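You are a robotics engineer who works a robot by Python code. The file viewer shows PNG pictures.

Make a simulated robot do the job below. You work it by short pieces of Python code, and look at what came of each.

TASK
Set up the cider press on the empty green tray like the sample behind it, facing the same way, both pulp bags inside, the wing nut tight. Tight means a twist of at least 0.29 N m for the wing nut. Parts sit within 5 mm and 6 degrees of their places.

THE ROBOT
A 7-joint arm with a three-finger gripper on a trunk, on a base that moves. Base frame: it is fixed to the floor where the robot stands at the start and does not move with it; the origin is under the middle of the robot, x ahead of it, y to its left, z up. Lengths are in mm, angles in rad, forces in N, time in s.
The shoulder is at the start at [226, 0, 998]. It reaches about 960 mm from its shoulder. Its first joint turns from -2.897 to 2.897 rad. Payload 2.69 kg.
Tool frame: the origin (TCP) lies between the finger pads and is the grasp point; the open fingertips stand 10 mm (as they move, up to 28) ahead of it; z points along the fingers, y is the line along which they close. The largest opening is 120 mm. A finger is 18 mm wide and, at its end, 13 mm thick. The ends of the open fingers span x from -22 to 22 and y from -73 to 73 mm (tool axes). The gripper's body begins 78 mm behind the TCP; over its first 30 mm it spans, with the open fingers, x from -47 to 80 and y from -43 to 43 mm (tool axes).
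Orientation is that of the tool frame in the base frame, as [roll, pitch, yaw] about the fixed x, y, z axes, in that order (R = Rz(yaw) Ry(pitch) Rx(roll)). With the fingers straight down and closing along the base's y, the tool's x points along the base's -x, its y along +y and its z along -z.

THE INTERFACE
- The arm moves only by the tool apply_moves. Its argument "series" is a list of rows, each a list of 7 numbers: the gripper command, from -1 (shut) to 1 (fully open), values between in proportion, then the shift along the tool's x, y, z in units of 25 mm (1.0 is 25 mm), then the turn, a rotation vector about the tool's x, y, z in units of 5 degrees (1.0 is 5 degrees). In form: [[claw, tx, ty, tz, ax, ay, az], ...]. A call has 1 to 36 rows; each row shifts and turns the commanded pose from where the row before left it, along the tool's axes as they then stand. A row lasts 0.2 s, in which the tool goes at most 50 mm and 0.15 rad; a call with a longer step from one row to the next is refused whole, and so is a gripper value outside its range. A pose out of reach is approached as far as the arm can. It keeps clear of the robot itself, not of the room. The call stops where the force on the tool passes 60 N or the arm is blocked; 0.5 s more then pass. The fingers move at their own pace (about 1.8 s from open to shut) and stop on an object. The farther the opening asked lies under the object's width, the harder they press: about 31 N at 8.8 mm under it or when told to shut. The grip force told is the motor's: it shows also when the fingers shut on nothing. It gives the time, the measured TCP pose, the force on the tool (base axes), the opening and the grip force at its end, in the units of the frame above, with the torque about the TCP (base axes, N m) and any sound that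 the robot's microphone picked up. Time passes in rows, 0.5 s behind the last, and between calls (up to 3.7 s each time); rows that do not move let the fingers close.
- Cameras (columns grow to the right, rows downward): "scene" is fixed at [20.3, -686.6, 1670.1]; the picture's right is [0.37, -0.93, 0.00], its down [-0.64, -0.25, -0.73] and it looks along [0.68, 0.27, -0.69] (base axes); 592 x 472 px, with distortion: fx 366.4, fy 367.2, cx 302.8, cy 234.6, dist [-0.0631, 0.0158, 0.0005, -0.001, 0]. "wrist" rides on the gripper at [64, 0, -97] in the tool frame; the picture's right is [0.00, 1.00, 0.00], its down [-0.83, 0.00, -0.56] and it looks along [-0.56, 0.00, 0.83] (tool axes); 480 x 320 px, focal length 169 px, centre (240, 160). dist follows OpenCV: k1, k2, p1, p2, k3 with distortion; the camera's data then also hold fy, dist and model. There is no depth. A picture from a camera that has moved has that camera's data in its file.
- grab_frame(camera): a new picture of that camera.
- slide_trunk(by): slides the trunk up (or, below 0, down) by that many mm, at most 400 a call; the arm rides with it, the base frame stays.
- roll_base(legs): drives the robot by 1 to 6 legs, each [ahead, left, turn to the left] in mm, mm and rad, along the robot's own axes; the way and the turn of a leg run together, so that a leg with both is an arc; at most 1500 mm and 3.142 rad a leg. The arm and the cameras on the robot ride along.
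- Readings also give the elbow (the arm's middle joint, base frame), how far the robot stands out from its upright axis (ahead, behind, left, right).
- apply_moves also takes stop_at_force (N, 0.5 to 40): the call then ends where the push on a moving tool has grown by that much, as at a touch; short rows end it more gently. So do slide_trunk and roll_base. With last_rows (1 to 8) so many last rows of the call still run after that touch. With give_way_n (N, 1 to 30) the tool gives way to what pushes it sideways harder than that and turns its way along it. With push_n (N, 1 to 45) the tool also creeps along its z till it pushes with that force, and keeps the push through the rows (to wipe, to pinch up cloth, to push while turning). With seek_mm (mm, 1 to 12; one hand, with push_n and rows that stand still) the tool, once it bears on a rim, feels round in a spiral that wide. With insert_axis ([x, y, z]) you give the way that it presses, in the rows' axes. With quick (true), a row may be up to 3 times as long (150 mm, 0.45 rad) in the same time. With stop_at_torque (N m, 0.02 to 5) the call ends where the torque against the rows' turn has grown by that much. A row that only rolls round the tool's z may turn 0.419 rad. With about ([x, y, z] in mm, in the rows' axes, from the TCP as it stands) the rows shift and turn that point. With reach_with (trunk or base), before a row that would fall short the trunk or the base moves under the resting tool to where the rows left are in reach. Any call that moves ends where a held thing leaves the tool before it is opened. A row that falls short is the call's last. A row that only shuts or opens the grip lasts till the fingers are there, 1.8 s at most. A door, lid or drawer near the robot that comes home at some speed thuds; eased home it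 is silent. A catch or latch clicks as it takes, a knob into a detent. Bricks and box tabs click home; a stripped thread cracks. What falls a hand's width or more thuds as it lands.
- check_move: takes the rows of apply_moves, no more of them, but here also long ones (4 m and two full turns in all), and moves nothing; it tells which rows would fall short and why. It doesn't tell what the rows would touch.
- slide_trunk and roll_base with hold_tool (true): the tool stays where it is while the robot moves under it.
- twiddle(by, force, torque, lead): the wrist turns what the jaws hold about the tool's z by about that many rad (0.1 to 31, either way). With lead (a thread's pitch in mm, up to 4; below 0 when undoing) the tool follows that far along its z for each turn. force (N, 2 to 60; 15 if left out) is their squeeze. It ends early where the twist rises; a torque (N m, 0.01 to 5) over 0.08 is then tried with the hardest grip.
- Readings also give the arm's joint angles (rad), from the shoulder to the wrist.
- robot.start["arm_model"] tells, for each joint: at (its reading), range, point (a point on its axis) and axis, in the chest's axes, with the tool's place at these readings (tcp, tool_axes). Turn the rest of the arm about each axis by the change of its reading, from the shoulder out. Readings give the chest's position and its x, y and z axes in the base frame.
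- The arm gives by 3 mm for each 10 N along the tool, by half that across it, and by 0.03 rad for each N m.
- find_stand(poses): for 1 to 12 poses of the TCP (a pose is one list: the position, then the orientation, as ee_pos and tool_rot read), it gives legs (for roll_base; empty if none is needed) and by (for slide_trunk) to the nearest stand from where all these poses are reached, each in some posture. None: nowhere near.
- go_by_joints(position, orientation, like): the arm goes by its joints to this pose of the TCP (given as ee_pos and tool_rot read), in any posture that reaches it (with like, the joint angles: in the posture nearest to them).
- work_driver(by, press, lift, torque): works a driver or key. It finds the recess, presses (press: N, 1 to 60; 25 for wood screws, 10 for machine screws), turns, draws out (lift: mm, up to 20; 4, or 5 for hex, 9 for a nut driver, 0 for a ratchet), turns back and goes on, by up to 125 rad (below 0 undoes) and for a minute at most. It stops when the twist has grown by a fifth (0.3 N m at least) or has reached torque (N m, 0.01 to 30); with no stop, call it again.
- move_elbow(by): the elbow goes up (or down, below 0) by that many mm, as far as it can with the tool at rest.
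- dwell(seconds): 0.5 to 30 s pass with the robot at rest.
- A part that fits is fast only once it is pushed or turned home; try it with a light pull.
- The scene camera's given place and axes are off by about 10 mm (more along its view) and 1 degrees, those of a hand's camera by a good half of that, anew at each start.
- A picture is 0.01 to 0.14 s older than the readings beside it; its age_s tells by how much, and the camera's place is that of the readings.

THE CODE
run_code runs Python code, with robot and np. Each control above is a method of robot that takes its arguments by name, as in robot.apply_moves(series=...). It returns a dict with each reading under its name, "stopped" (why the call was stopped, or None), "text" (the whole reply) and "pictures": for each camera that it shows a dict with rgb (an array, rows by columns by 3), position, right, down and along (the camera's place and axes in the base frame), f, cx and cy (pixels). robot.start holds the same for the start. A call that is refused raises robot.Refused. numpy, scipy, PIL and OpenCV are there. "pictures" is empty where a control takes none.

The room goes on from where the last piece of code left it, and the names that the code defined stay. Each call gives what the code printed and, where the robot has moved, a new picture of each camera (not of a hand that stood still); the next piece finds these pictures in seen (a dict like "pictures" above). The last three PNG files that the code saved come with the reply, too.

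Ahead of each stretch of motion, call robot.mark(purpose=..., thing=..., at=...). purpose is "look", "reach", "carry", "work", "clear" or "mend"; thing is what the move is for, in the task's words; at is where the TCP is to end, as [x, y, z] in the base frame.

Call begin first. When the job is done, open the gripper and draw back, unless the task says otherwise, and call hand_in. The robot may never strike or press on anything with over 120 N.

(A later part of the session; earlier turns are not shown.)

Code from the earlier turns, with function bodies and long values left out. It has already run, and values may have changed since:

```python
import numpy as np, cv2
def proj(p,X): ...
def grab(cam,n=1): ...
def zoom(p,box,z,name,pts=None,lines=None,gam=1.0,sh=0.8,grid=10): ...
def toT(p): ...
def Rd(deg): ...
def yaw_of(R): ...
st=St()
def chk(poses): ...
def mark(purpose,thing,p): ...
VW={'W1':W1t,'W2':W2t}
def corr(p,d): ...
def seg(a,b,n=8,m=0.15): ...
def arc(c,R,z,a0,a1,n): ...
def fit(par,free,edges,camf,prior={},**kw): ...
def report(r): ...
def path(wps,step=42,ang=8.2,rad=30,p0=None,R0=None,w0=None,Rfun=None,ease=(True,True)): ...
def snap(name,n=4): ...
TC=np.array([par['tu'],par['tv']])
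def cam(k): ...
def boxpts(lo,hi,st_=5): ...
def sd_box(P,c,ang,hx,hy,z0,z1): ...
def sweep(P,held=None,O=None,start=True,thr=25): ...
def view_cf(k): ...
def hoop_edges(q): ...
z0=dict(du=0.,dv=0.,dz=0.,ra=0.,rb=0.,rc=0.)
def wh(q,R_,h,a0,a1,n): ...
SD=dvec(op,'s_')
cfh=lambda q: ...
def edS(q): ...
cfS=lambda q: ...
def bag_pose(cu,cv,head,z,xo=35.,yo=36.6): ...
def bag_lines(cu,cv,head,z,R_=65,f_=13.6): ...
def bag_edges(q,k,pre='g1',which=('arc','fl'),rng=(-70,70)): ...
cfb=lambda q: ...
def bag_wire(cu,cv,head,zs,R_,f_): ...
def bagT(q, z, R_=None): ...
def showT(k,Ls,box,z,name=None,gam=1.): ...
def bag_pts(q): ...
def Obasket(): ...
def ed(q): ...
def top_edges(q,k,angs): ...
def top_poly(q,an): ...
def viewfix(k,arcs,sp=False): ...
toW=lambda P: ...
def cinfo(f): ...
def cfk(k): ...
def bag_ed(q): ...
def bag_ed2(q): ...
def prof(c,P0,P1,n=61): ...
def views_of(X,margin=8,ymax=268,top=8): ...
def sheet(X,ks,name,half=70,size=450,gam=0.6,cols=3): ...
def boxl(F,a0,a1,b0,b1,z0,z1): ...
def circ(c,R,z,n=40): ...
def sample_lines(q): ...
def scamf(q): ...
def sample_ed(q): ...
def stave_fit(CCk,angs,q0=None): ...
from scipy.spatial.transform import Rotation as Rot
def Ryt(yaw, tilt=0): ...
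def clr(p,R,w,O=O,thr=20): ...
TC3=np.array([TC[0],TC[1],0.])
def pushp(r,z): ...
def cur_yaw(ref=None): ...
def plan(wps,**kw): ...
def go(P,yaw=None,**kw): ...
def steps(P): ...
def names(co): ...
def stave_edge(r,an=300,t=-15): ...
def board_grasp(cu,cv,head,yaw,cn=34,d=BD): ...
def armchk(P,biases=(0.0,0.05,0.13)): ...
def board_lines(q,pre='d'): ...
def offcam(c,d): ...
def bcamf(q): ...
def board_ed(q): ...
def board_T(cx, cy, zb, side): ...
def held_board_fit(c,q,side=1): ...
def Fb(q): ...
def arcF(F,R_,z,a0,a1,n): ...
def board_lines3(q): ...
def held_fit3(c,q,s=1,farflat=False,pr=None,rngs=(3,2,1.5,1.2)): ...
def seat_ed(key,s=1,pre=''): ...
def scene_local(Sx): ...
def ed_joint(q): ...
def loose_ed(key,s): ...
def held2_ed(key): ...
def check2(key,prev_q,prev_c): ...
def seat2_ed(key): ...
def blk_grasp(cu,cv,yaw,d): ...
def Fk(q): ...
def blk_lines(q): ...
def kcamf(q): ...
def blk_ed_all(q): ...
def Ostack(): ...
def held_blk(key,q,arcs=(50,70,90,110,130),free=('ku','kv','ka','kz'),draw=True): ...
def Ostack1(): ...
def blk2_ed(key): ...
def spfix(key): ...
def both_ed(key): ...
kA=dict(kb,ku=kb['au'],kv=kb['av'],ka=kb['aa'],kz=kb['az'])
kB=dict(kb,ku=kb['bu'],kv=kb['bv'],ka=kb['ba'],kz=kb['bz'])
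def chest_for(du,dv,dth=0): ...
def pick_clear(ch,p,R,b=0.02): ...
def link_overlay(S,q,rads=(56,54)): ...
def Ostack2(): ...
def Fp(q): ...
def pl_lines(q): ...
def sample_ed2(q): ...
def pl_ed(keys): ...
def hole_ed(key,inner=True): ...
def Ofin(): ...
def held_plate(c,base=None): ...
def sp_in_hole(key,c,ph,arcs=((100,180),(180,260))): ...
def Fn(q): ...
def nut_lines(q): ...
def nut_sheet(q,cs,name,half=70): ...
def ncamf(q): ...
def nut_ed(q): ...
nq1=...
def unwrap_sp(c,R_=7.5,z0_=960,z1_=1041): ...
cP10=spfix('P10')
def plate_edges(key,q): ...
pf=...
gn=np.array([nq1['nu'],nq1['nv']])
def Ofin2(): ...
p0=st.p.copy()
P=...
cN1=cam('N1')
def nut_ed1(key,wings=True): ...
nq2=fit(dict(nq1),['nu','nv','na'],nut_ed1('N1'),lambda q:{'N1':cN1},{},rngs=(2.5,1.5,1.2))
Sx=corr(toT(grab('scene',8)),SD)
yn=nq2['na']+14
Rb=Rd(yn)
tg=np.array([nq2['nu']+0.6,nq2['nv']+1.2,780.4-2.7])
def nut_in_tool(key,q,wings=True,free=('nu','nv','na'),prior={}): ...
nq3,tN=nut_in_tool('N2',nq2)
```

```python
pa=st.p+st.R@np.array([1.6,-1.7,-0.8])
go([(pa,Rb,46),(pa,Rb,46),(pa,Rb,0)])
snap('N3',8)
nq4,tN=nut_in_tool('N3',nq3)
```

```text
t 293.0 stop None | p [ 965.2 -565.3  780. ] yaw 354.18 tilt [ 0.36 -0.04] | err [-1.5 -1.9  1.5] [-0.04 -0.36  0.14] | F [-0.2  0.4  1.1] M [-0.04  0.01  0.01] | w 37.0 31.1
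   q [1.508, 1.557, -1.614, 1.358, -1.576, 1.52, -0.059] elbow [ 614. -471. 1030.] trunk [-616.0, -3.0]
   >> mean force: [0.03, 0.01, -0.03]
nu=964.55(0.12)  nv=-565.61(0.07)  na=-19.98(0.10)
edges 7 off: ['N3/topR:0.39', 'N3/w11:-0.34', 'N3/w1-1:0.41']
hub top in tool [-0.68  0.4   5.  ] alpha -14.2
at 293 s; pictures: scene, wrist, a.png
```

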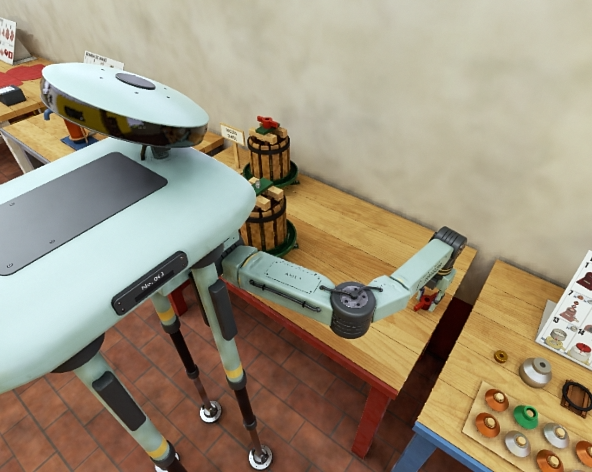

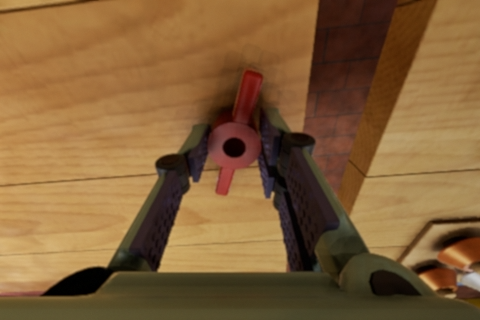

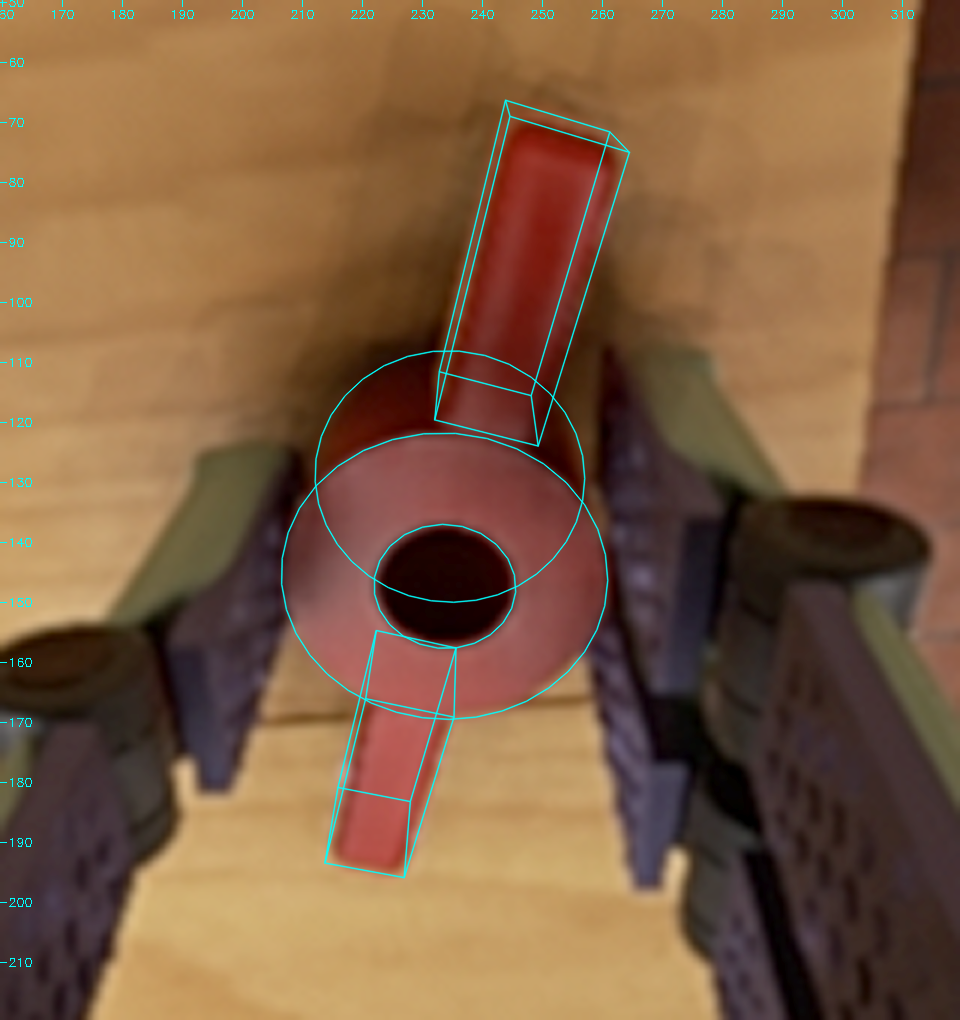

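```python
HN=boxpts((-49,-19,5),(49,19,35),6)
Y0=244
hov=np.array([TC[0],TC[1],1082.])-Rd(Y0)@np.array([-0.7,0.4,0])
p0=st.p.copy()
P=plan([((p0[0],p0[1],825),yn,0),((925,-330,1020),105,0),((860,-70,1110),222,0),((hov[0],hov[1],1108),Y0,0),(hov,Y0,0)],rad=45,ang=14,step=42)
steps(P); sweep(P,HN,Ofin2(),thr=40); armchk(P,(0.0,0.06))
for p,R,w in P: print(p.round(0),round(yaw_of(R)),round(w))
chk(P)
```

```text
rows 21 max step 39.9 max turn 13.5
clearance {'spindle': (6.0, 21), 'blk1': (37.0, 21), 'blk2': (37.0, 21), 'plate': (26.0, 21)}
bias 0.0 {'spindle': 182, 'basket': 132, 'sample': 372, 'rack': 349, 'blocks': 125} q [ 0.6   1.72 -0.79  2.11 -0.97  2.11 -2.53] elbow [ 863. -298. 1114.] err 0.0
bias 0.06 {'spindle': 189, 'basket': 139, 'sample': 373, 'rack': 349, 'blocks': 132} q [ 0.64  1.76 -0.82  2.11 -0.95  2.07 -2.56] elbow [ 853. -307. 1128.] err 0.0
[ 967. -563.  799.] 354 0
[ 964. -548.  835.] 1 0
[ 959. -520.  861.] 15 0
[ 954. -491.  885.] 28 0
[ 949. -463.  909.] 42 0
[ 944. -435.  933.] 55 0
[ 939. -406.  956.] 69 0
[ 933. -378.  980.] 82 0
[ 928. -349. 1003.] 96 0
[ 922. -320. 1021.] 109 0
[ 915. -290. 1034.] 123 0
[ 907. -260. 1044.] 137 0
[ 900. -230. 1055.] 150 0
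[ 892. -200. 1065.] 164 0
[ 885. -170. 1075.] 177 0
[ 877. -140. 1086.] 191 0
[ 870. -110. 1096.] 204 0
[ 862.  -78. 1105.] 218 0
[ 853.  -40. 1109.] 231 0
[ 844.   -2. 1101.] 243 0
[ 844.    1. 1082.] 244 0
every row is in reach
at 293 s; pictures: scene, wrist
```

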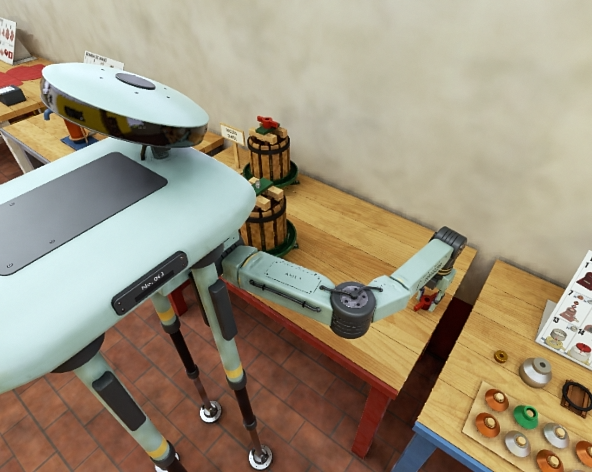

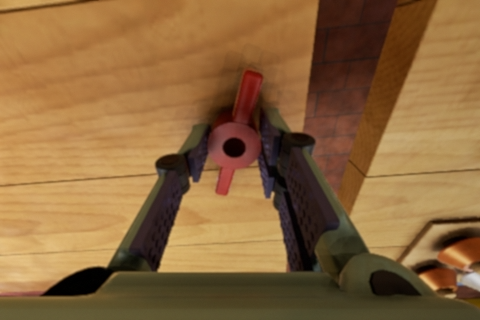

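```python
P=plan([((p0[0],p0[1],825),yn,0),((925,-330,1020),105,0),((860,-70,1108),222,0),((hov[0],hov[1],1100),Y0,0)],rad=45,ang=14,step=42)
steps(P); sweep(P,HN,Ofin2(),thr=40)
mark('carry','wing nut',np.array([TC[0],TC[1],1071]))
go(P,yaw=Y0,quick=True)
go([(np.array([hov[0],hov[1],1088.]),Rd(Y0),0),(np.array([hov[0],hov[1],1080.]),Rd(Y0),0)],yaw=Y0)
print(st.last['text'])
snap('N4',8); cN4=cam('N4')
def held_nut(c,t_=None,al=-14.2):
    t_=tN if t_ is None else t_
    X=c['tp']+c['tR']@(t_+np.array([0,0,nq1['nH']]))
    return dict(nq1,nu=X[0],nv=X[1],nz=X[2],na=yaw_of(c['tR'])+al)
pf.update(pu=TC[0]+0.0,pv=TC[1]-0.1,pz=1010.2,pa=-0.3)
kAf=dict(kA,ku=TC[0]-31.3,kv=TC[1]-1,kz=982,kW=12.7); kBf=dict(kB,ku=TC[0]+31.5,kv=TC[1]-1.3,kz=982,kW=12.7)
stackL=pl_lines(pf)[1:2]+blk_lines(kAf)[1:2]+blk_lines(kBf)[1:2]
zoom(cN4,(140,20,340,220),5,'a.png',lines=nut_lines(held_nut(cN4))+stackL,gam=0.7)
```

```text
rows 20 max step 41.3 max turn 13.9
clearance {'spindle': (24.0, 20)}
t 297.5 stop None | p [ 843.     2.  1100.3] yaw 243.81 tilt [-0.06 -0.09] | err [-0.7  1.3  0.3] [-0.09  0.06 -0.19] | F [ 1.5 -0.  -3.5] M [-0.01  0.02  0.01] | w 37.0 30.5
   q [0.77, 1.936, -0.873, 2.077, -0.869, 1.932, -2.693] elbow [ 813. -327. 1188.] trunk [-616.0, -3.0]
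t 298.3 stop None | p [ 841.8    0.7 1079.8] yaw 243.82 tilt [0.26 0.05] | err [-1.9 -0.1 -0.2] [ 0.05 -0.26 -0.18] | F [ 0.2  0.1 -3. ] M [ 0.02 -0.03  0.03] | w 37.0 31.0
   q [0.78, 1.901, -0.894, 2.131, -0.901, 1.906, -2.681] elbow [ 813. -331. 1178.] trunk [-616.0, -3.0]
time: 298.3
ee_pos: [812.1, -220.2, 1079.3]
tool_rot: [-3.137, 0.002, -2.294]
contact_force: [0.2, 0.1, -3.0]
moment: [0.01, -0.03, 0.03]
grip_width: 37.0
grip_force: 31.0
joint angles: [0.78, 1.901, -0.894, 2.131, -0.901, 1.906, -2.681]
elbow: [697.9, -533.0, 1178.1]
joints allow a turn about the tool's z of: [5.76, -0.349]
trunk travel left (down, up): [-616.0, -3.0]
robot x, y, heading: [293.9, -193.5, -0.274]
stands out: [571.0, 306.0, 306.0, 306.0]
chest position: [415.6, -230.4, 1037.8]
chest axes: [[0.9621, -0.2728, -0.0002], [0.2728, 0.9621, 0.0], [0.0002, -0.0001, 1.0]]
at 298 s; pictures: scene, wrist, a.png
```

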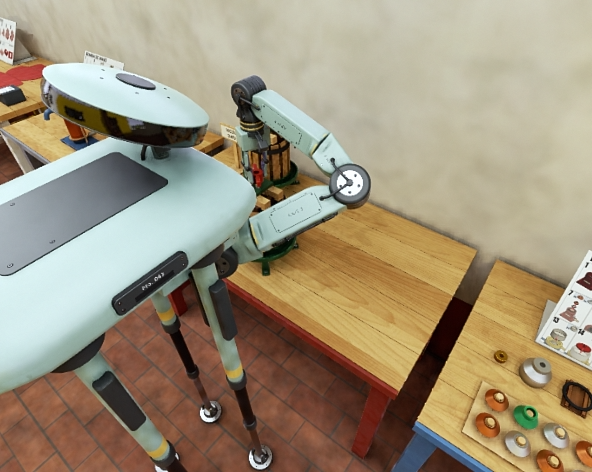

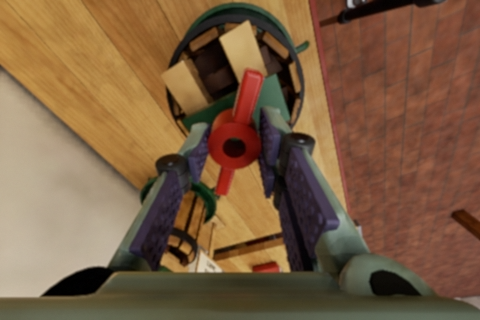

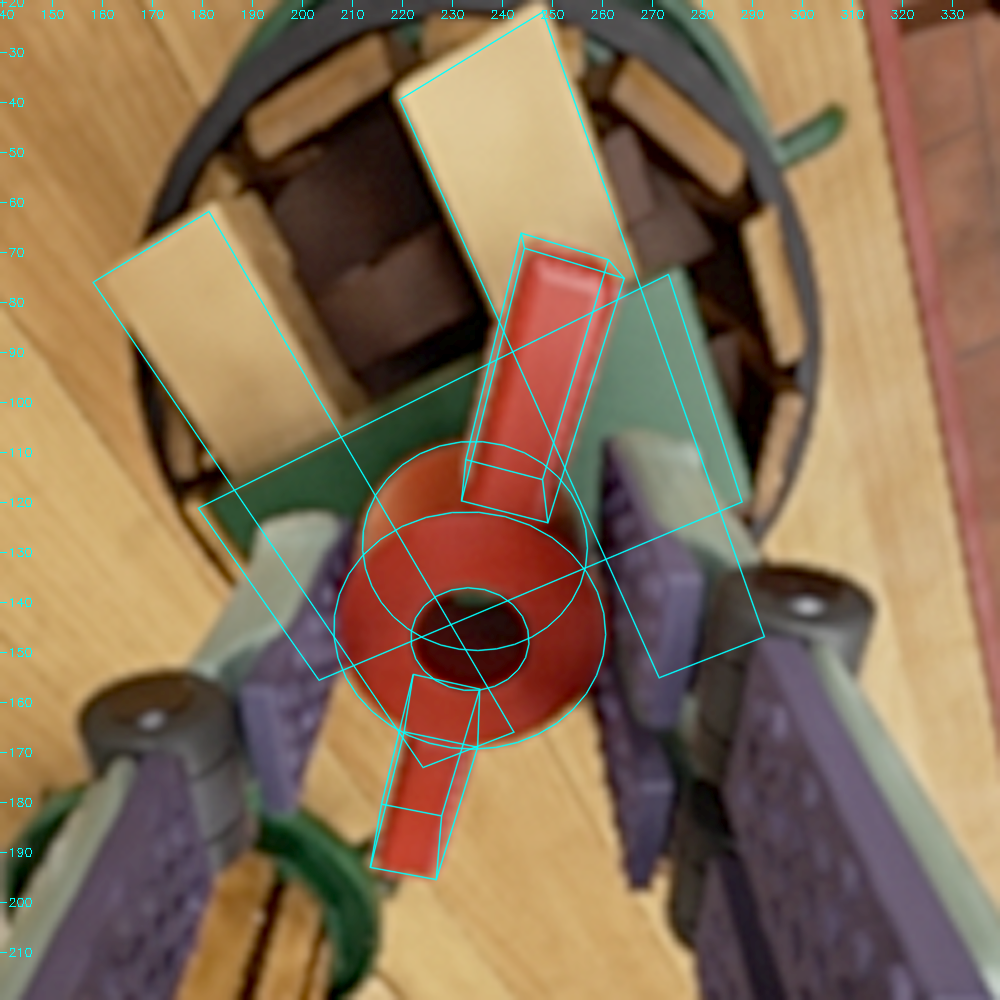

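```python
# reference: plate and blocks relative to the spindle, from the two pictures with the tip in view
cP11=spfix('P11')
def ref_ed(q):
    E=[]
    for key in ['P10','P11']:
        F=Fp(q); L=q['pL']; W=q['pW']; H=q['pH']
        def A(n,a,b,m=6,**kw): E.append((key,n,seg(F(*a),F(*b),m,0.1),kw))
        for sg in (1,-1): A('a%d'%sg,(20,sg*W,H),(43,sg*W,H),6); A('b%d'%sg,(-43,sg*W,H),(-20,sg*W,H),6)
        A('m',(-L,-W,H),(-L,W,H),6)
        if key=='P11': A('p',(L,-W,H),(L,W,H),6)
    return E
pf=fit(dict(pf),['pu','pv','pa','pz'],ref_ed,lambda q:{'P10':cP10,'P11':cP11},{'pz':(1010.2,0.5)},rngs=(1.5,1.2,1.0))
print('plate rel',pf['pu']-TC[0],pf['pv']-TC[1])
zoom(cP11,(140,20,340,220),5,'b.png',lines=pl_lines(pf)[1:2]+[circ(TC,6,1040.2)],gam=0.7)
def plate_view(key,edges):
    def ed(q):
        F=Fp(pf); L=pf['pL']; W=pf['pW']; H=pf['pH']
        return [(key,'e%d'%i,seg(F(a[0],a[1],H),F(b[0],b[1],H),6,0.1),{}) for i,(a,b) in enumerate(edges(L,W))]
    q=fit(dict(z0),['du','dv','dz','rc'],ed,view_cf(key),{'du':(0,2),'dv':(0,2),'dz':(0,0.5),'rc':(0,0.15)},rngs=(2,1.5,1.2))
    c=view_cf(key)(q)[key]; c['tp']=c['tp']+np.array([q['du'],q['dv'],q['dz']]) if np.allclose(c['tp'],cam(key)['tp']) else c['tp']
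    return c
ED244=lambda L,W:[((20,-W),(43,-W)),((-8,-W),(16,-W)),((-L,-W),(-L,W-4)),((L,-W),(L,-W+12))]
cN4f=plate_view('N4',ED244)
hn=held_nut(cN4f); print('nut - spindle',hn['nu']-TC[0],hn['nv']-TC[1],hn['nz'])
zoom(cN4f,(160,50,320,210),6,'a.png',lines=nut_lines(hn)[:3]+pl_lines(pf)[1:2],gam=0.7)
```

```text
du=-0.89(0.21)  dv=-0.18(0.09)  dz=0.03(0.47)
edges 4 off: []
pu=844.18(0.09)  pv=1.46(0.04)  pa=-0.36(0.08)  pz=1010.75(0.16)
edges 11 off: []
plate rel 0.5144540382462992 -0.112639353358712
du=2.18(0.09)  dv=0.42(0.14)  dz=-1.01(0.29)  rc=-0.07(0.16)
edges 4 off: []
nut - spindle 0.39040101451041664 0.34921793899646425 1044.156433696296
at 298 s; pictures: b.png, a.png
```

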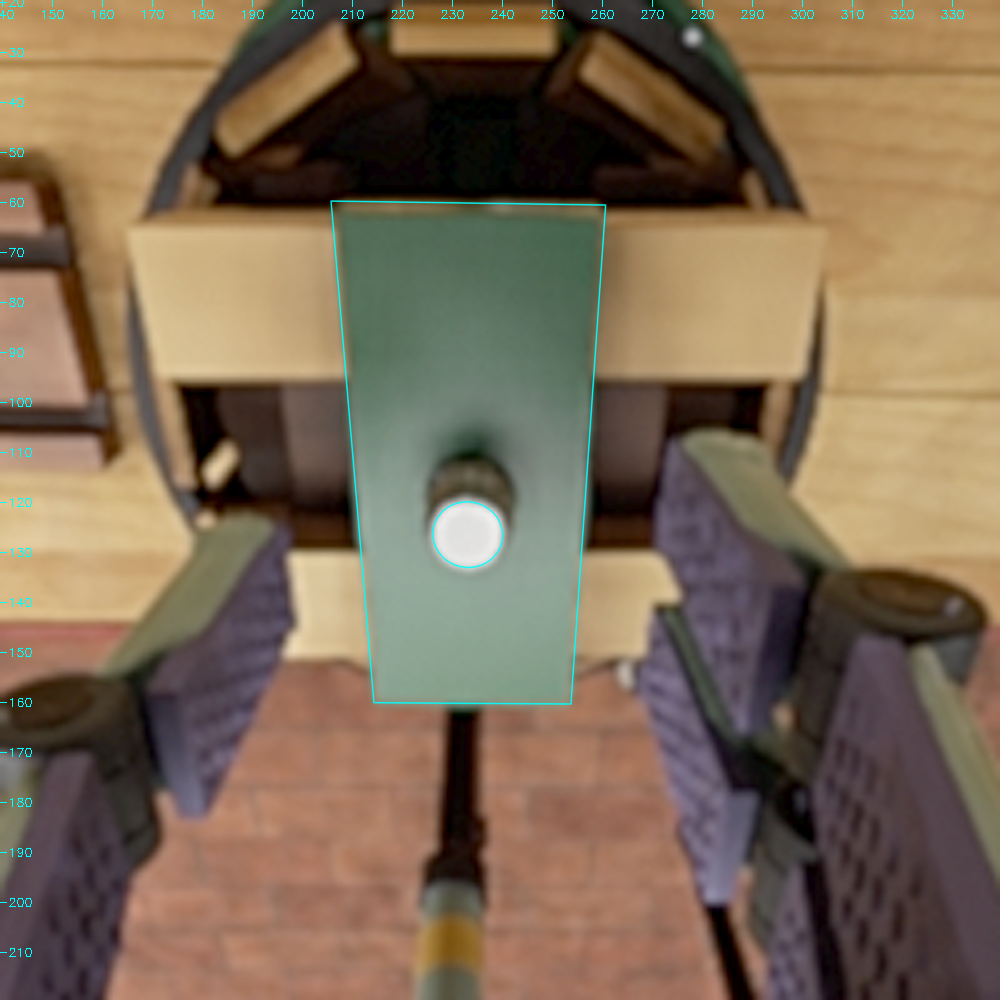

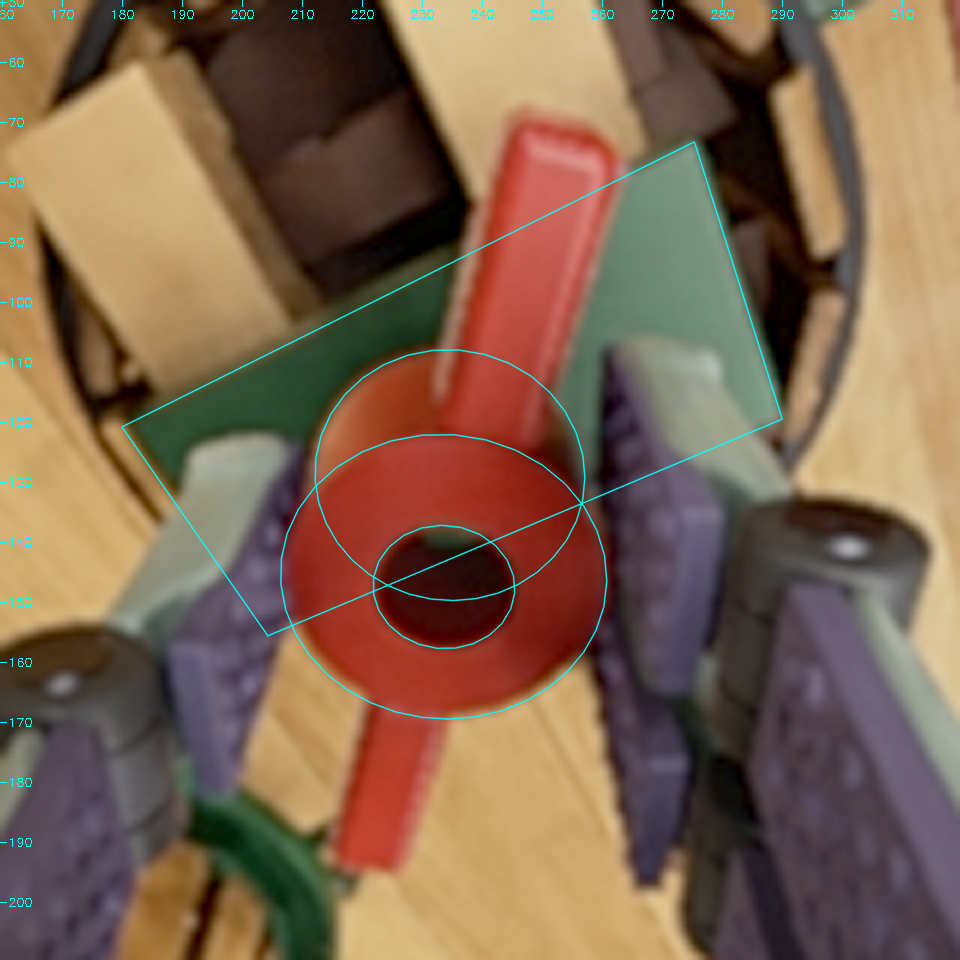

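```python
p0=st.p.copy(); px=p0+np.array([-0.1,-0.3,0]); Rb=st.R.copy()
go([(np.array([px[0],px[1],z]),Rb,0) for z in (1077,1074.5,1072,1069.5,1067,1064.5)],yaw=Y0,stop_at_force=4)
print(st.last['text'])
snap('N5',8)
cN5f=plate_view('N5',ED244)
hn=held_nut(cN5f); print('nut - spindle',hn['nu']-TC[0],hn['nv']-TC[1],hn['nz'])
zoom(cN5f,(160,50,320,210),6,'a.png',lines=nut_lines(hn)[:3]+pl_lines(pf)[1:2],gam=0.7)
```

```text
t 299.6 stop stopped in row 4: the force on the tool changed by as much as was asked; the commanded pose now lies on the row's line, as far along as the tool got | p [ 842.9    1.4 1075.1] yaw 243.75 tilt [ 0.27 -0.02] | err [-0.7  0.9 10.6] [-0.02 -0.27 -0.25] | F [-0.7 -0.9 -3.3] M [-0.03  0.03  0.  ] | w 35.0 31.1
   q [0.778, 1.894, -0.902, 2.138, -0.911, 1.902, -2.679] elbow [ 817. -332. 1174.] trunk [-615.0, -2.0]
   >> stopped in row 4: the force on the tool changed by as much as was asked; the commanded pose now lies on the row's line, as far along as the tool got
time: 299.6
ee_pos: [813.6, -219.5, 1074.7]
tool_rot: [-3.137, 0.0, -2.294]
contact_force: [-0.9, -0.7, -3.3]
moment: [-0.02, 0.04, 0.0]
grip_width: 35.0
grip_force: 31.1
joint angles: [0.778, 1.894, -0.902, 2.138, -0.911, 1.902, -2.679]
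elbow: [700.9, -534.5, 1174.3]
joints allow a turn about the tool's z of: [5.76, -0.349]
trunk travel left (down, up): [-615.0, -2.0]
robot x, y, heading: [293.9, -193.5, -0.274]
stands out: [572.0, 306.0, 306.0, 306.0]
chest position: [415.5, -230.4, 1037.9]
chest axes: [[0.9621, -0.2727, -0.0001], [0.2727, 0.9621, 0.0], [0.0001, 0.0, 1.0]]
stopped in row 4: the force on the tool changed by as much as was asked; the commanded pose now lies on the row's line, as far along as the tool got
du=-0.20(0.13)  dv=2.10(0.12)  dz=-2.00(0.32)  rc=-0.01(0.14)
edges 4 off: []
nut - spindle -0.8206661679705576 2.7270470107245304 1038.5200555229917
at 300 s; pictures: scene, wrist, a.png
```

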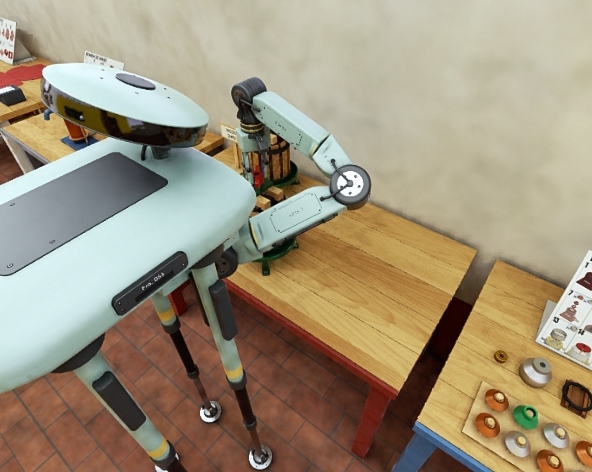

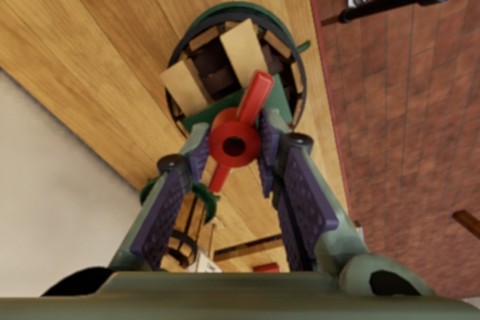

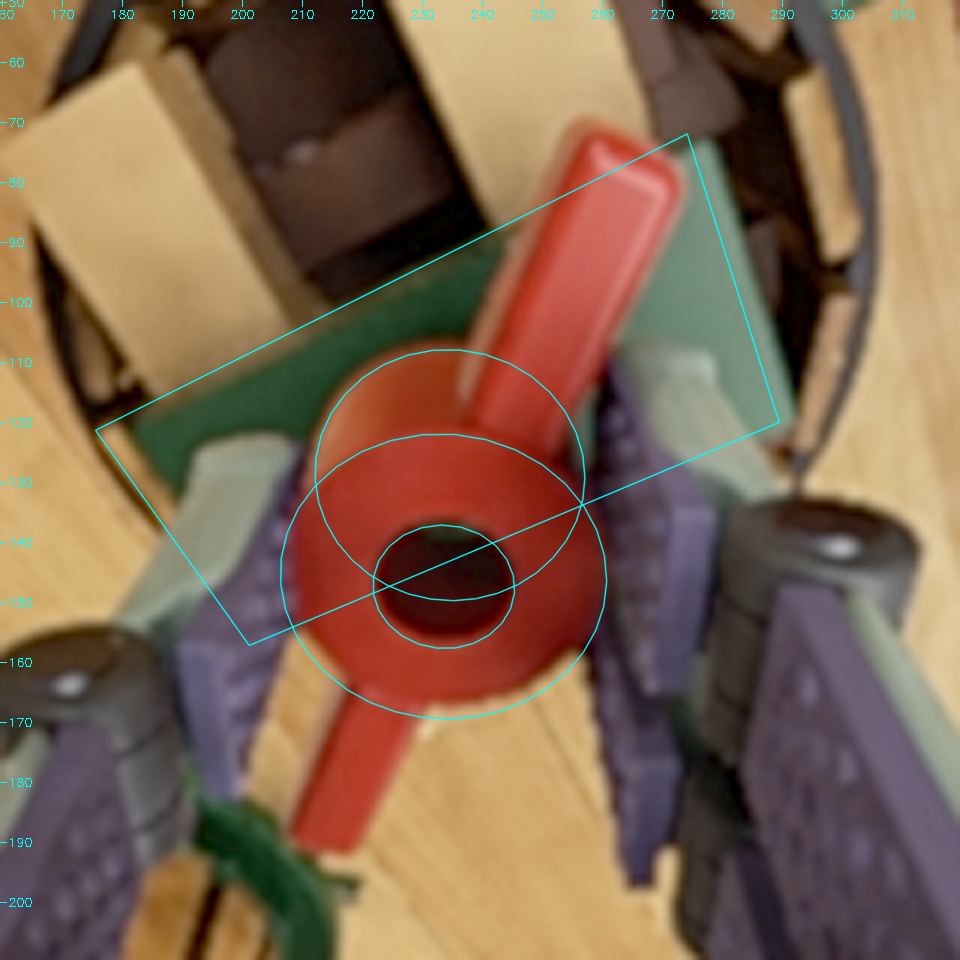

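```python
def stack_view(key,yaw=None,init=None,draw=None):
    # fix the view on block and plate edges that are not hidden by the hand or the nut
    c0=cam(key)
    def visible(P_):
        uv=proj(c0,P_); ok=(uv[:,1]>8)&(uv[:,1]<112)&(uv[:,0]>10)&(uv[:,0]<470)
        ok&=~((uv[:,0]>205)&(uv[:,0]<280)&(uv[:,1]>60))
        ok&=~((uv[:,0]>255)&(uv[:,0]<295)&(uv[:,1]>100))
        return ok
    segs=[]
    for q_ in (kAf,kBf):
        F=Fk(q_); L=q_['kL']; W=q_['kW']; H=q_['kH']
        for s_ in (1,-1):
            for t_ in (1,-1): segs.append((F(s_*27,t_*W,H),F(s_*(L-2),t_*W,H)))
            segs.append((F(s_*L,-W+2,H),F(s_*L,W-2,H)))
    E=[]
    for i,(a_,b_) in enumerate(segs):
        P_,T_=seg(a_,b_,8,0.05); ok=visible(P_)
        if ok.sum()>=3: E.append((key,'b%d'%i,(P_[ok],T_[ok]),{}))
    q=fit(dict(z0) if init is None else dict(init),['du','dv','dz','rc'],lambda q:E,view_cf(key),{'du':(0,2),'dv':(0,2),'dz':(0,0.4),'rc':(0,0.15)},rngs=(2.5,1.5,1.2))
    c=view_cf(key)(q)[key]; c['tp']=c0['tp']+np.array([q['du'],q['dv'],q['dz']])
    return c
# refine block references from the two pictures with the spindle tip in view
def blkref_ed(q):
    E=[]
    for key in ['P10','P11']:
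        F=Fk(dict(kBf,ku=q['bu'],kv=q['bv'],ka=q['ba'],kz=q['z'],kW=q['W'],kL=q['L'])); L=q['L']; W=q['W']; H=kBf['kH']
        for s_ in (1,-1):
            for t_ in (1,-1): E.append((key,'l%d%d'%(s_,t_),seg(F(s_*36,t_*W,H),F(s_*(L-2),t_*W,H),6,0.05),{}))
            E.append((key,'e%d'%s_,seg(F(s_*L,-W+2,H),F(s_*L,W-2,H),6,0.05),{}))
        F=Fk(dict(kAf,ku=q['au'],kv=q['av'],ka=q['aa'],kz=q['z'],kW=q['W'],kL=q['L']))
        for s_ in (1,-1):
            for t_ in (1,-1): E.append((key,'a%d%d'%(s_,t_),seg(F(s_*24,t_*W,H),F(s_*(32 if key=='P10' else 36),t_*W,H),4,0.05),{}))
    return E
br=dict(au=kAf['ku'],av=kAf['kv'],aa=90.2,bu=kBf['ku'],bv=kBf['kv'],ba=90.2,z=982.5,W=12.8,L=61.5)
br=fit(br,['au','bu','bv','ba','z','W','L'],blkref_ed,lambda q:{'P10':cP10,'P11':cP11},{'z':(982.5,0.7)},rngs=(2,1.5,1.2))
kAf.update(ku=br['au'],ka=90.2,kz=br['z'],kW=br['W'],kL=br['L']); kBf.update(ku=br['bu'],kv=br['bv'],ka=br['ba'],kz=br['z'],kW=br['W'],kL=br['L'])
print('A',kAf['ku']-TC[0],'B',kBf['ku']-TC[0],kBf['kv']-TC[1])
for key in ['N4','N5']:
    c_=stack_view(key); print(key,'tcp rel',(c_['tp']-TC3).round(2))
cN5f=c_
hn=held_nut(cN5f,tN+np.array([1.2,0,0]),al=-25)
def nut_ed2(key):
    def ed(q):
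        F=Fn(q); H=q['nH']; E=nut_ed1(key,True)(q)
        E=[e for e in E if e[1] not in('topL','topR')]
        cx=yaw_of(cam(key)['tR'])-q['na']
        E.append((key,'topA',arcF(F,q['nR'],H,cx+195,cx+230,6),{'ch':[0,1,0]})); 
        E.append((key,'botA',arcF(F,q['nR'],0,cx+10,cx+55,6),{'ch':[1,0,0]}))
        for s_ in (1,-1): E.append((key,'end%d'%s_,seg(F(s_*47.6,-4,q['w1']-1),F(s_*47.6,4,q['w1']-1),4,0.1),{'ch':[0,1,0]}))
        return E
    return ed
hn=fit(hn,['nu','nv','nz','na','np_'],nut_ed2('N5'),lambda q:{'N5':cN5f},{'nz':(hn['nz'],1.5),'np_':(0,2)},rngs=(3,2,1.5,1.2),iters=4)
print('nut bottom - spindle',hn['nu']-TC[0],hn['nv']-TC[1],hn['nz'],'alpha',hn['na']-yaw_of(cN5f['tR']))
stackL=pl_lines(pf)[1:2]+blk_lines(kAf)[1:2]+blk_lines(kBf)[1:2]
zoom(cN5f,(150,20,320,210),6,'a.png',lines=nut_lines(hn)+stackL,gam=0.7)
```

```text
au=813.93(0.35)  bu=875.44(0.11)  bv=-0.27(0.07)  ba=90.36(0.05)  z=981.39(0.57)  W=12.53(0.06)  L=61.41(0.26)
edges 20 off: ['P11/e-1:-0.37']
A -29.73631071338707 B 31.775835696018362 -1.839926113601508
du=2.92(0.14)  dv=0.65(0.08)  dz=-0.74(0.39)  rc=-1.13(0.13)
edges 6 off: ['N4/b4:0.31']
N4 tcp rel [   1.04   -0.24 1079.03]
du=2.82(0.13)  dv=0.19(0.08)  dz=-0.77(0.37)  rc=-1.10(0.12)
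edges 6 off: ['N5/b10:0.31']
N5 tcp rel [   2.1     0.04 1074.35]
nu=846.42(0.15)  nv=2.59(0.16)  nz=1038.56(0.27)  na=220.00(0.11)  np_=1.73(0.33)
edges 9 off: ['N5/topA:0.32', 'N5/end-1:0.38']
nut bottom - spindle 2.7620720886201298 1.022557654629863 1038.5552991141426 alpha -23.746577478480646
at 300 s; pictures: a.png
```

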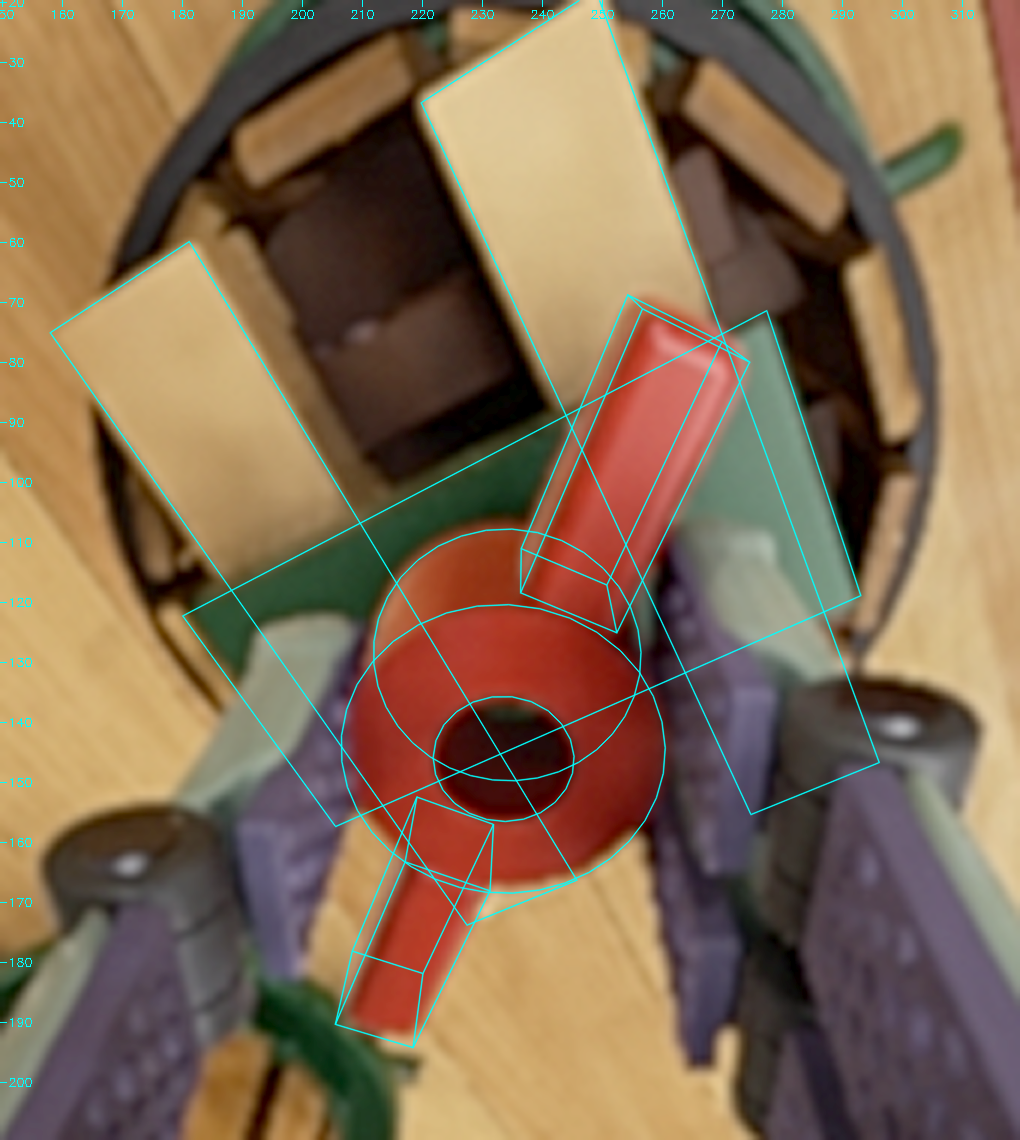

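```python
def bundle(newviews,base=None,fixref=False):
    views=(['K13','P10','P11'] if not fixref else [])+list(newviews)
    raw={k:cam(k) for k in views}
    def cf(q):
        o={}
        for k in views:
            c=dict(raw[k]); Rr=Rot.from_euler('z',q[k+'r'],degrees=True).as_matrix(); d=np.array([q[k+'x'],q[k+'y'],q[k+'z']])
            c['position']=c['tp']+Rr@(c['position']-c['tp'])+d
            for a_ in('right','down','along'): c[a_]=Rr@c[a_]
            c['tp']=c['tp']+d; c['tR']=Rr@c['tR']; o[k]=c
        return o
    def vis(k,P_):
        uv=proj(raw[k],P_); x_,y_=uv[:,0],uv[:,1]
        ok=(y_>5)&(x_>6)&(x_<474)
        if k.startswith('N'):
            ok&=(y_<116); ok&=~((x_>208)&(x_<262)&(y_>100)); ok&=~((x_>256)&(x_<296)&(y_>102))
            al=NAL.get(k,0); nn=held_nut(raw[k],np.array([0,0,5.]),al); F=Fn(nn)
            poly=proj(raw[k],[F(a_,b_,z) for a_ in(15,53) for b_ in(-9,9) for z in(12,28)]); hull=cv2.convexHull(poly.astype(np.float32))
            ok&=np.array([cv2.pointPolygonTest(hull,(float(a_),float(b_)),True)<-2 for a_,b_ in uv])
        return ok
    def ed(q):
        E=[]
        FA=Fk(dict(kAf,ku=q['au'],kv=q['av'],ka=q['aa'],kz=q['z'])); FB=Fk(dict(kBf,ku=q['bu'],kv=q['bv'],ka=q['ba'],kz=q['z'])); H=kAf['kH']; W=q['W']; L=q['L']
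        FP=Fp(dict(pf,pu=q['pu'],pv=q['pv'],pa=q['pa'],pz=q['z']+H)); pL,pW,pH=pf['pL'],pf['pW'],pf['pH']
        def A(k,n,a,b,m=6):
            P_,T_=seg(a,b,m,0.06); key=(k,n)
            if key not in VM: VM[key]=vis(k,P_)
            ok=VM[key]
            if ok.sum()>=3: E.append((k,n,(P_[ok],T_[ok]),{}))
        for k in views:
            if not k.startswith('N'):
                for a_ in (0,120,240): E.append((k,'top%d'%a_,arc(TC,6.03,1040.2,a_,a_+110,8),{}))
            if k=='K13':
                A(k,'Al',FA(-L,W,H),FA(10,W,H),10); A(k,'Ar',FA(8,-W,H),FA(45,-W,H),10); A(k,'Am',FA(-L,2,H),FA(-L,W,H),4)
                A(k,'Bl',FB(0,W,H),FB(45,W,H),10); A(k,'Br',FB(-30,-W,H),FB(45,-W,H),10); A(k,'Bm',FB(-L,-W,H),FB(-L,W,H),4)
            elif k[0]=='P':
                for s_ in (1,-1):
                    for t_ in (1,-1): A(k,'B%d%d'%(s_,t_),FB(s_*36,t_*W,H),FB(s_*(L-2),t_*W,H))
                    A(k,'Be%d'%s_,FB(s_*L,-W+2,H),FB(s_*L,W-2,H))
                    A(k,'pa%d'%s_,FP(20,s_*pW,pH),FP(43,s_*pW,pH)); A(k,'pb%d'%s_,FP(-43,s_*pW,pH),FP(-20,s_*pW,pH))
                A(k,'pm',FP(-pL,-pW,pH),FP(-pL,pW,pH))
            else:
                for nm,F in(('A',FA),('B',FB)):
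                    for s_ in (1,-1):
                        for t_ in (1,-1): A(k,nm+'%d%d'%(s_,t_),F(s_*30,t_*W,H),F(s_*(L-2),t_*W,H),8)
                        A(k,nm+'e%d'%s_,F(s_*L,-W+2,H),F(s_*L,W-2,H))
        return E
    q=dict(au=TC[0]-31.3,av=TC[1]-1,aa=90.2,bu=TC[0]+31.6,bv=TC[1]-1.6,ba=90.3,z=982,W=12.6,L=61.4,pu=TC[0],pv=TC[1]-0.1,pa=-0.35) if base is None else dict(base)
    pr={}
    for k in views:
        for x_,s_ in(('x',2),('y',2),('z',0.5),('r',0.15)): q[k+x_]=q.get(k+x_,0.); pr[k+x_]=(0,s_)
    free=list(pr)
    if not fixref: free+=['au','av','aa','bu','bv','ba','z','W','L','pu','pv','pa']; pr.update(z=(982,0.7),L=(61.4,0.4))
    q=fit(q,free,ed,cf,pr,rngs=(2.5,1.8,1.2,1.0),iters=4)
    return q,cf(q)
NAL={'N4':-14,'N5':-24}; VM={}
BQ,bc=bundle(['N4','N5'])
print({k:round(float(BQ[k]-(TC[0] if k[1]=='u' else TC[1])),2) for k in['au','av','bu','bv','pu','pv']})
for k in['N4','N5']: print(k,(bc[k]['tp']-TC3).round(2))
kAf.update(ku=BQ['au'],kv=BQ['av'],ka=BQ['aa'],kz=BQ['z'],kW=BQ['W'],kL=BQ['L']); kBf.update(ku=BQ['bu'],kv=BQ['bv'],ka=BQ['ba'],kz=BQ['z'],kW=BQ['W'],kL=BQ['L'])
pf.update(pu=BQ['pu'],pv=BQ['pv'],pa=BQ['pa'],pz=BQ['z']+kAf['kH'])
cN5f=bc['N5']
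hn=held_nut(cN5f,tN+np.array([1.2,0,0]),al=-24)
hn=fit(hn,['nu','nv','nz','na','np_'],nut_ed2('N5'),lambda q:{'N5':cN5f},{'nz':(hn['nz'],1.0),'np_':(0,1)},rngs=(3,2,1.5,1.2),iters=4)
print('nut bottom - spindle',hn['nu']-TC[0],hn['nv']-TC[1],hn['nz'],'top in tool',cN5f['tR'].T@(Fn(hn)(0,0,hn['nH'])-cN5f['tp']))
stackL=pl_lines(pf)[1:2]+blk_lines(kAf)[1:2]+blk_lines(kBf)[1:2]
zoom(cN5f,(150,20,320,210),6,'a.png',lines=nut_lines(hn)[:3]+stackL,gam=0.7)
```

```text
K13x=0.28(0.15)  K13y=-0.65(0.15)  K13z=-0.31(0.30)  K13r=0.11(0.13)  P10x=-0.68(0.15)  P10y=0.85(0.07)  P10z=-0.97(0.27)  P10r=0.04(0.11)  P11x=-1.01(0.15)  P11y=-0.12(0.08)  P11z=-0.40(0.33)  P11r=0.02(0.10)  N4x=2.25(0.25)  N4y=0.73(0.19)  N4z=-1.07(0.56)  N4r=-0.11(0.14)  N5x=2.16(0.24)  N5y=0.28(0.19)  N5z=-1.08(0.55)  N5r=-0.07(0.13)  au=814.02(0.18)  av=-0.47(0.17)  aa=90.42(0.15)  bu=875.28(0.13)  bv=-0.08(0.10)  ba=90.39(0.10)  z=981.77(0.30)  W=12.56(0.04)  L=60.87(0.13)  pu=843.37(0.25)  pv=1.59(0.08)  pa=-0.30(0.13)
edges 49 off: ['K13/Am:-0.50', 'K13/Bm:-0.41', 'P10/B11:-0.36', 'P11/pa-1:-0.33']
{'au': -29.64, 'av': -2.04, 'bu': 31.62, 'bv': -1.65, 'pu': -0.29, 'pv': 0.01}
N4 [   0.37   -0.17 1078.7 ]
N5 [   1.43    0.13 1074.04]
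nu=845.70(0.14)  nv=2.65(0.16)  nz=1038.31(0.27)  na=221.05(0.11)  np_=1.63(0.33)
edges 9 off: ['N5/topA:0.35', 'N5/end-1:0.41']
nut bottom - spindle 2.037759910695968 1.0736498525134996 1038.3105259951526 top in tool [-0.329  0.228  6.135]
at 300 s; pictures: a.png
```

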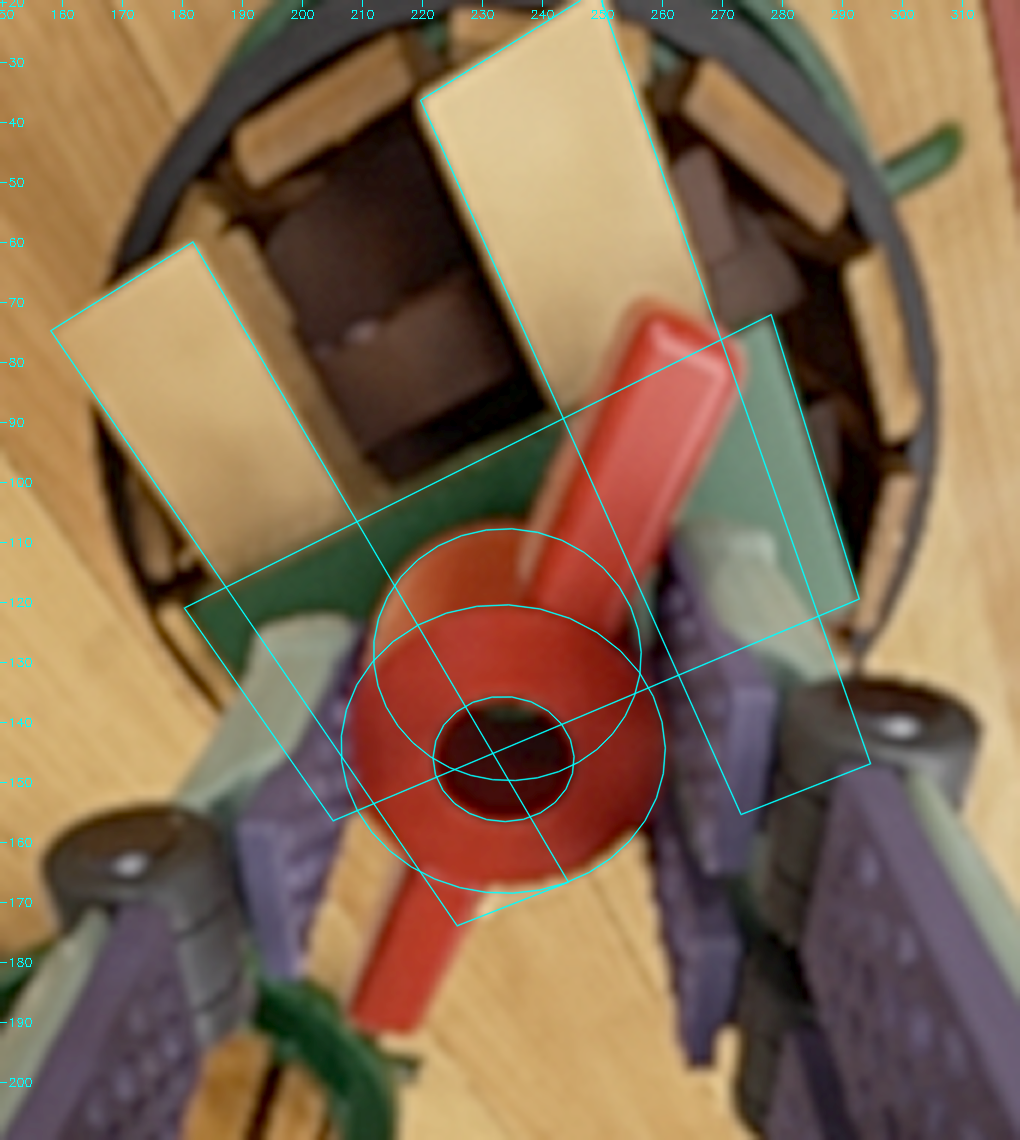

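```python
mark('work','wing nut',np.array([TC[0],TC[1],1056]))
p0=st.p.copy(); Rb=st.R.copy()
go([(p0+np.array([-1.3,-0.4,0]),Rb,0),(p0+np.array([-1.3,-0.4,-1.5]),Rb,0)],yaw=Y0,stop_at_force=5)
r=robot.apply_moves(series=[[-1,0,0,0,0,0,0]]*5,push_n=3)
st.last=r; report(r); print(r['text'])
def nut_state(key,al):
    snap(key,8); NAL[key]=al
    q,cs_=bundle([key],base=BQ,fixref=True); c=cs_[key]
    hn=held_nut(c,np.array([0.3,0.3,5.5]),al=al)
    hn=fit(hn,['nu','nv','nz','na'],nut_ed2(key),lambda q:{key:c},{'nz':(hn['nz'],1.0)},rngs=(3,2,1.5,1.2),iters=4)
    print('tcp rel',(c['tp']-TC3).round(2),'nut - spindle',round(hn['nu']-TC[0],2),round(hn['nv']-TC[1],2),'bottom',round(hn['nz'],1),'top in tool',(c['tR'].T@(Fn(hn)(0,0,hn['nH'])-c['tp'])).round(2),'alpha',round(hn['na']-yaw_of(c['tR']),1))
    zoom(c,(150,20,320,210),6,'a.png',lines=nut_lines(hn)[:3]+stackL,gam=0.7)
    return c,hn
c_,hn=nut_state('N6',-23.5)
```

```text
t 300.4 stop None | p [ 842.3    0.6 1075.6] yaw 243.82 tilt [0.33 0.01] | err [ 0.7 -0.4  2. ] [ 0.02 -0.33 -0.18] | F [ 0.4 -0.5 -3.4] M [ 0.03  0.01 -0.01] | w 35.0 30.8
   q [0.78, 1.894, -0.899, 2.14, -0.909, 1.902, -2.679] elbow [ 817. -332. 1174.] trunk [-615.0, -2.0]
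t 301.7 stop None | p [ 843.1    0.8 1073.8] yaw 243.72 tilt [ 0.31 -0.06] | err [ 1.5 -0.2  0.2] [-0.06 -0.31 -0.28] | F [-0.1 -0.2  4.1] M [-0.15  0.01  0.01] | w 35.0 31.1
   q [0.78, 1.89, -0.904, 2.143, -0.915, 1.901, -2.677] elbow [ 815. -333. 1171.] trunk [-615.0, -2.0]
   >> mean force: [0.05, -0.17, -1.81]
time: 301.7
ee_pos: [813.1, -219.8, 1074.8]
tool_rot: [-3.136, 0.0, -2.294]
contact_force: [-0.2, -0.2, 4.1]
mean force: [0.05, -0.17, -1.81]
moment: [-0.14, 0.05, 0.01]
grip_width: 35.0
grip_force: 31.1
joint angles: [0.78, 1.89, -0.904, 2.143, -0.915, 1.901, -2.677]
elbow: [698.7, -535.1, 1171.1]
joints allow a turn about the tool's z of: [5.76, -0.349]
trunk travel left (down, up): [-615.0, -2.0]
robot x, y, heading: [293.9, -193.5, -0.274]
stands out: [572.0, 306.0, 306.0, 306.0]
chest position: [415.3, -230.3, 1038.0]
chest axes: [[0.9621, -0.2728, 0.0001], [0.2728, 0.9621, 0.0], [-0.0001, 0.0, 1.0]]
N6x=1.62(0.11)  N6y=0.52(0.07)  N6z=-1.25(0.32)  N6r=-0.02(0.10)
edges 6 off: []
nu=844.78(0.06)  nv=1.83(0.09)  nz=1036.70(0.26)  na=221.30(0.09)
edges 9 off: ['N6/end-1:1.10']
tcp rel [   1.09   -0.24 1072.55] nut - spindle 1.12 0.26 bottom 1036.7 top in tool [-0.46  0.23  6.25] alpha -22.4
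at 302 s; pictures: scene, wrist, a.png
```

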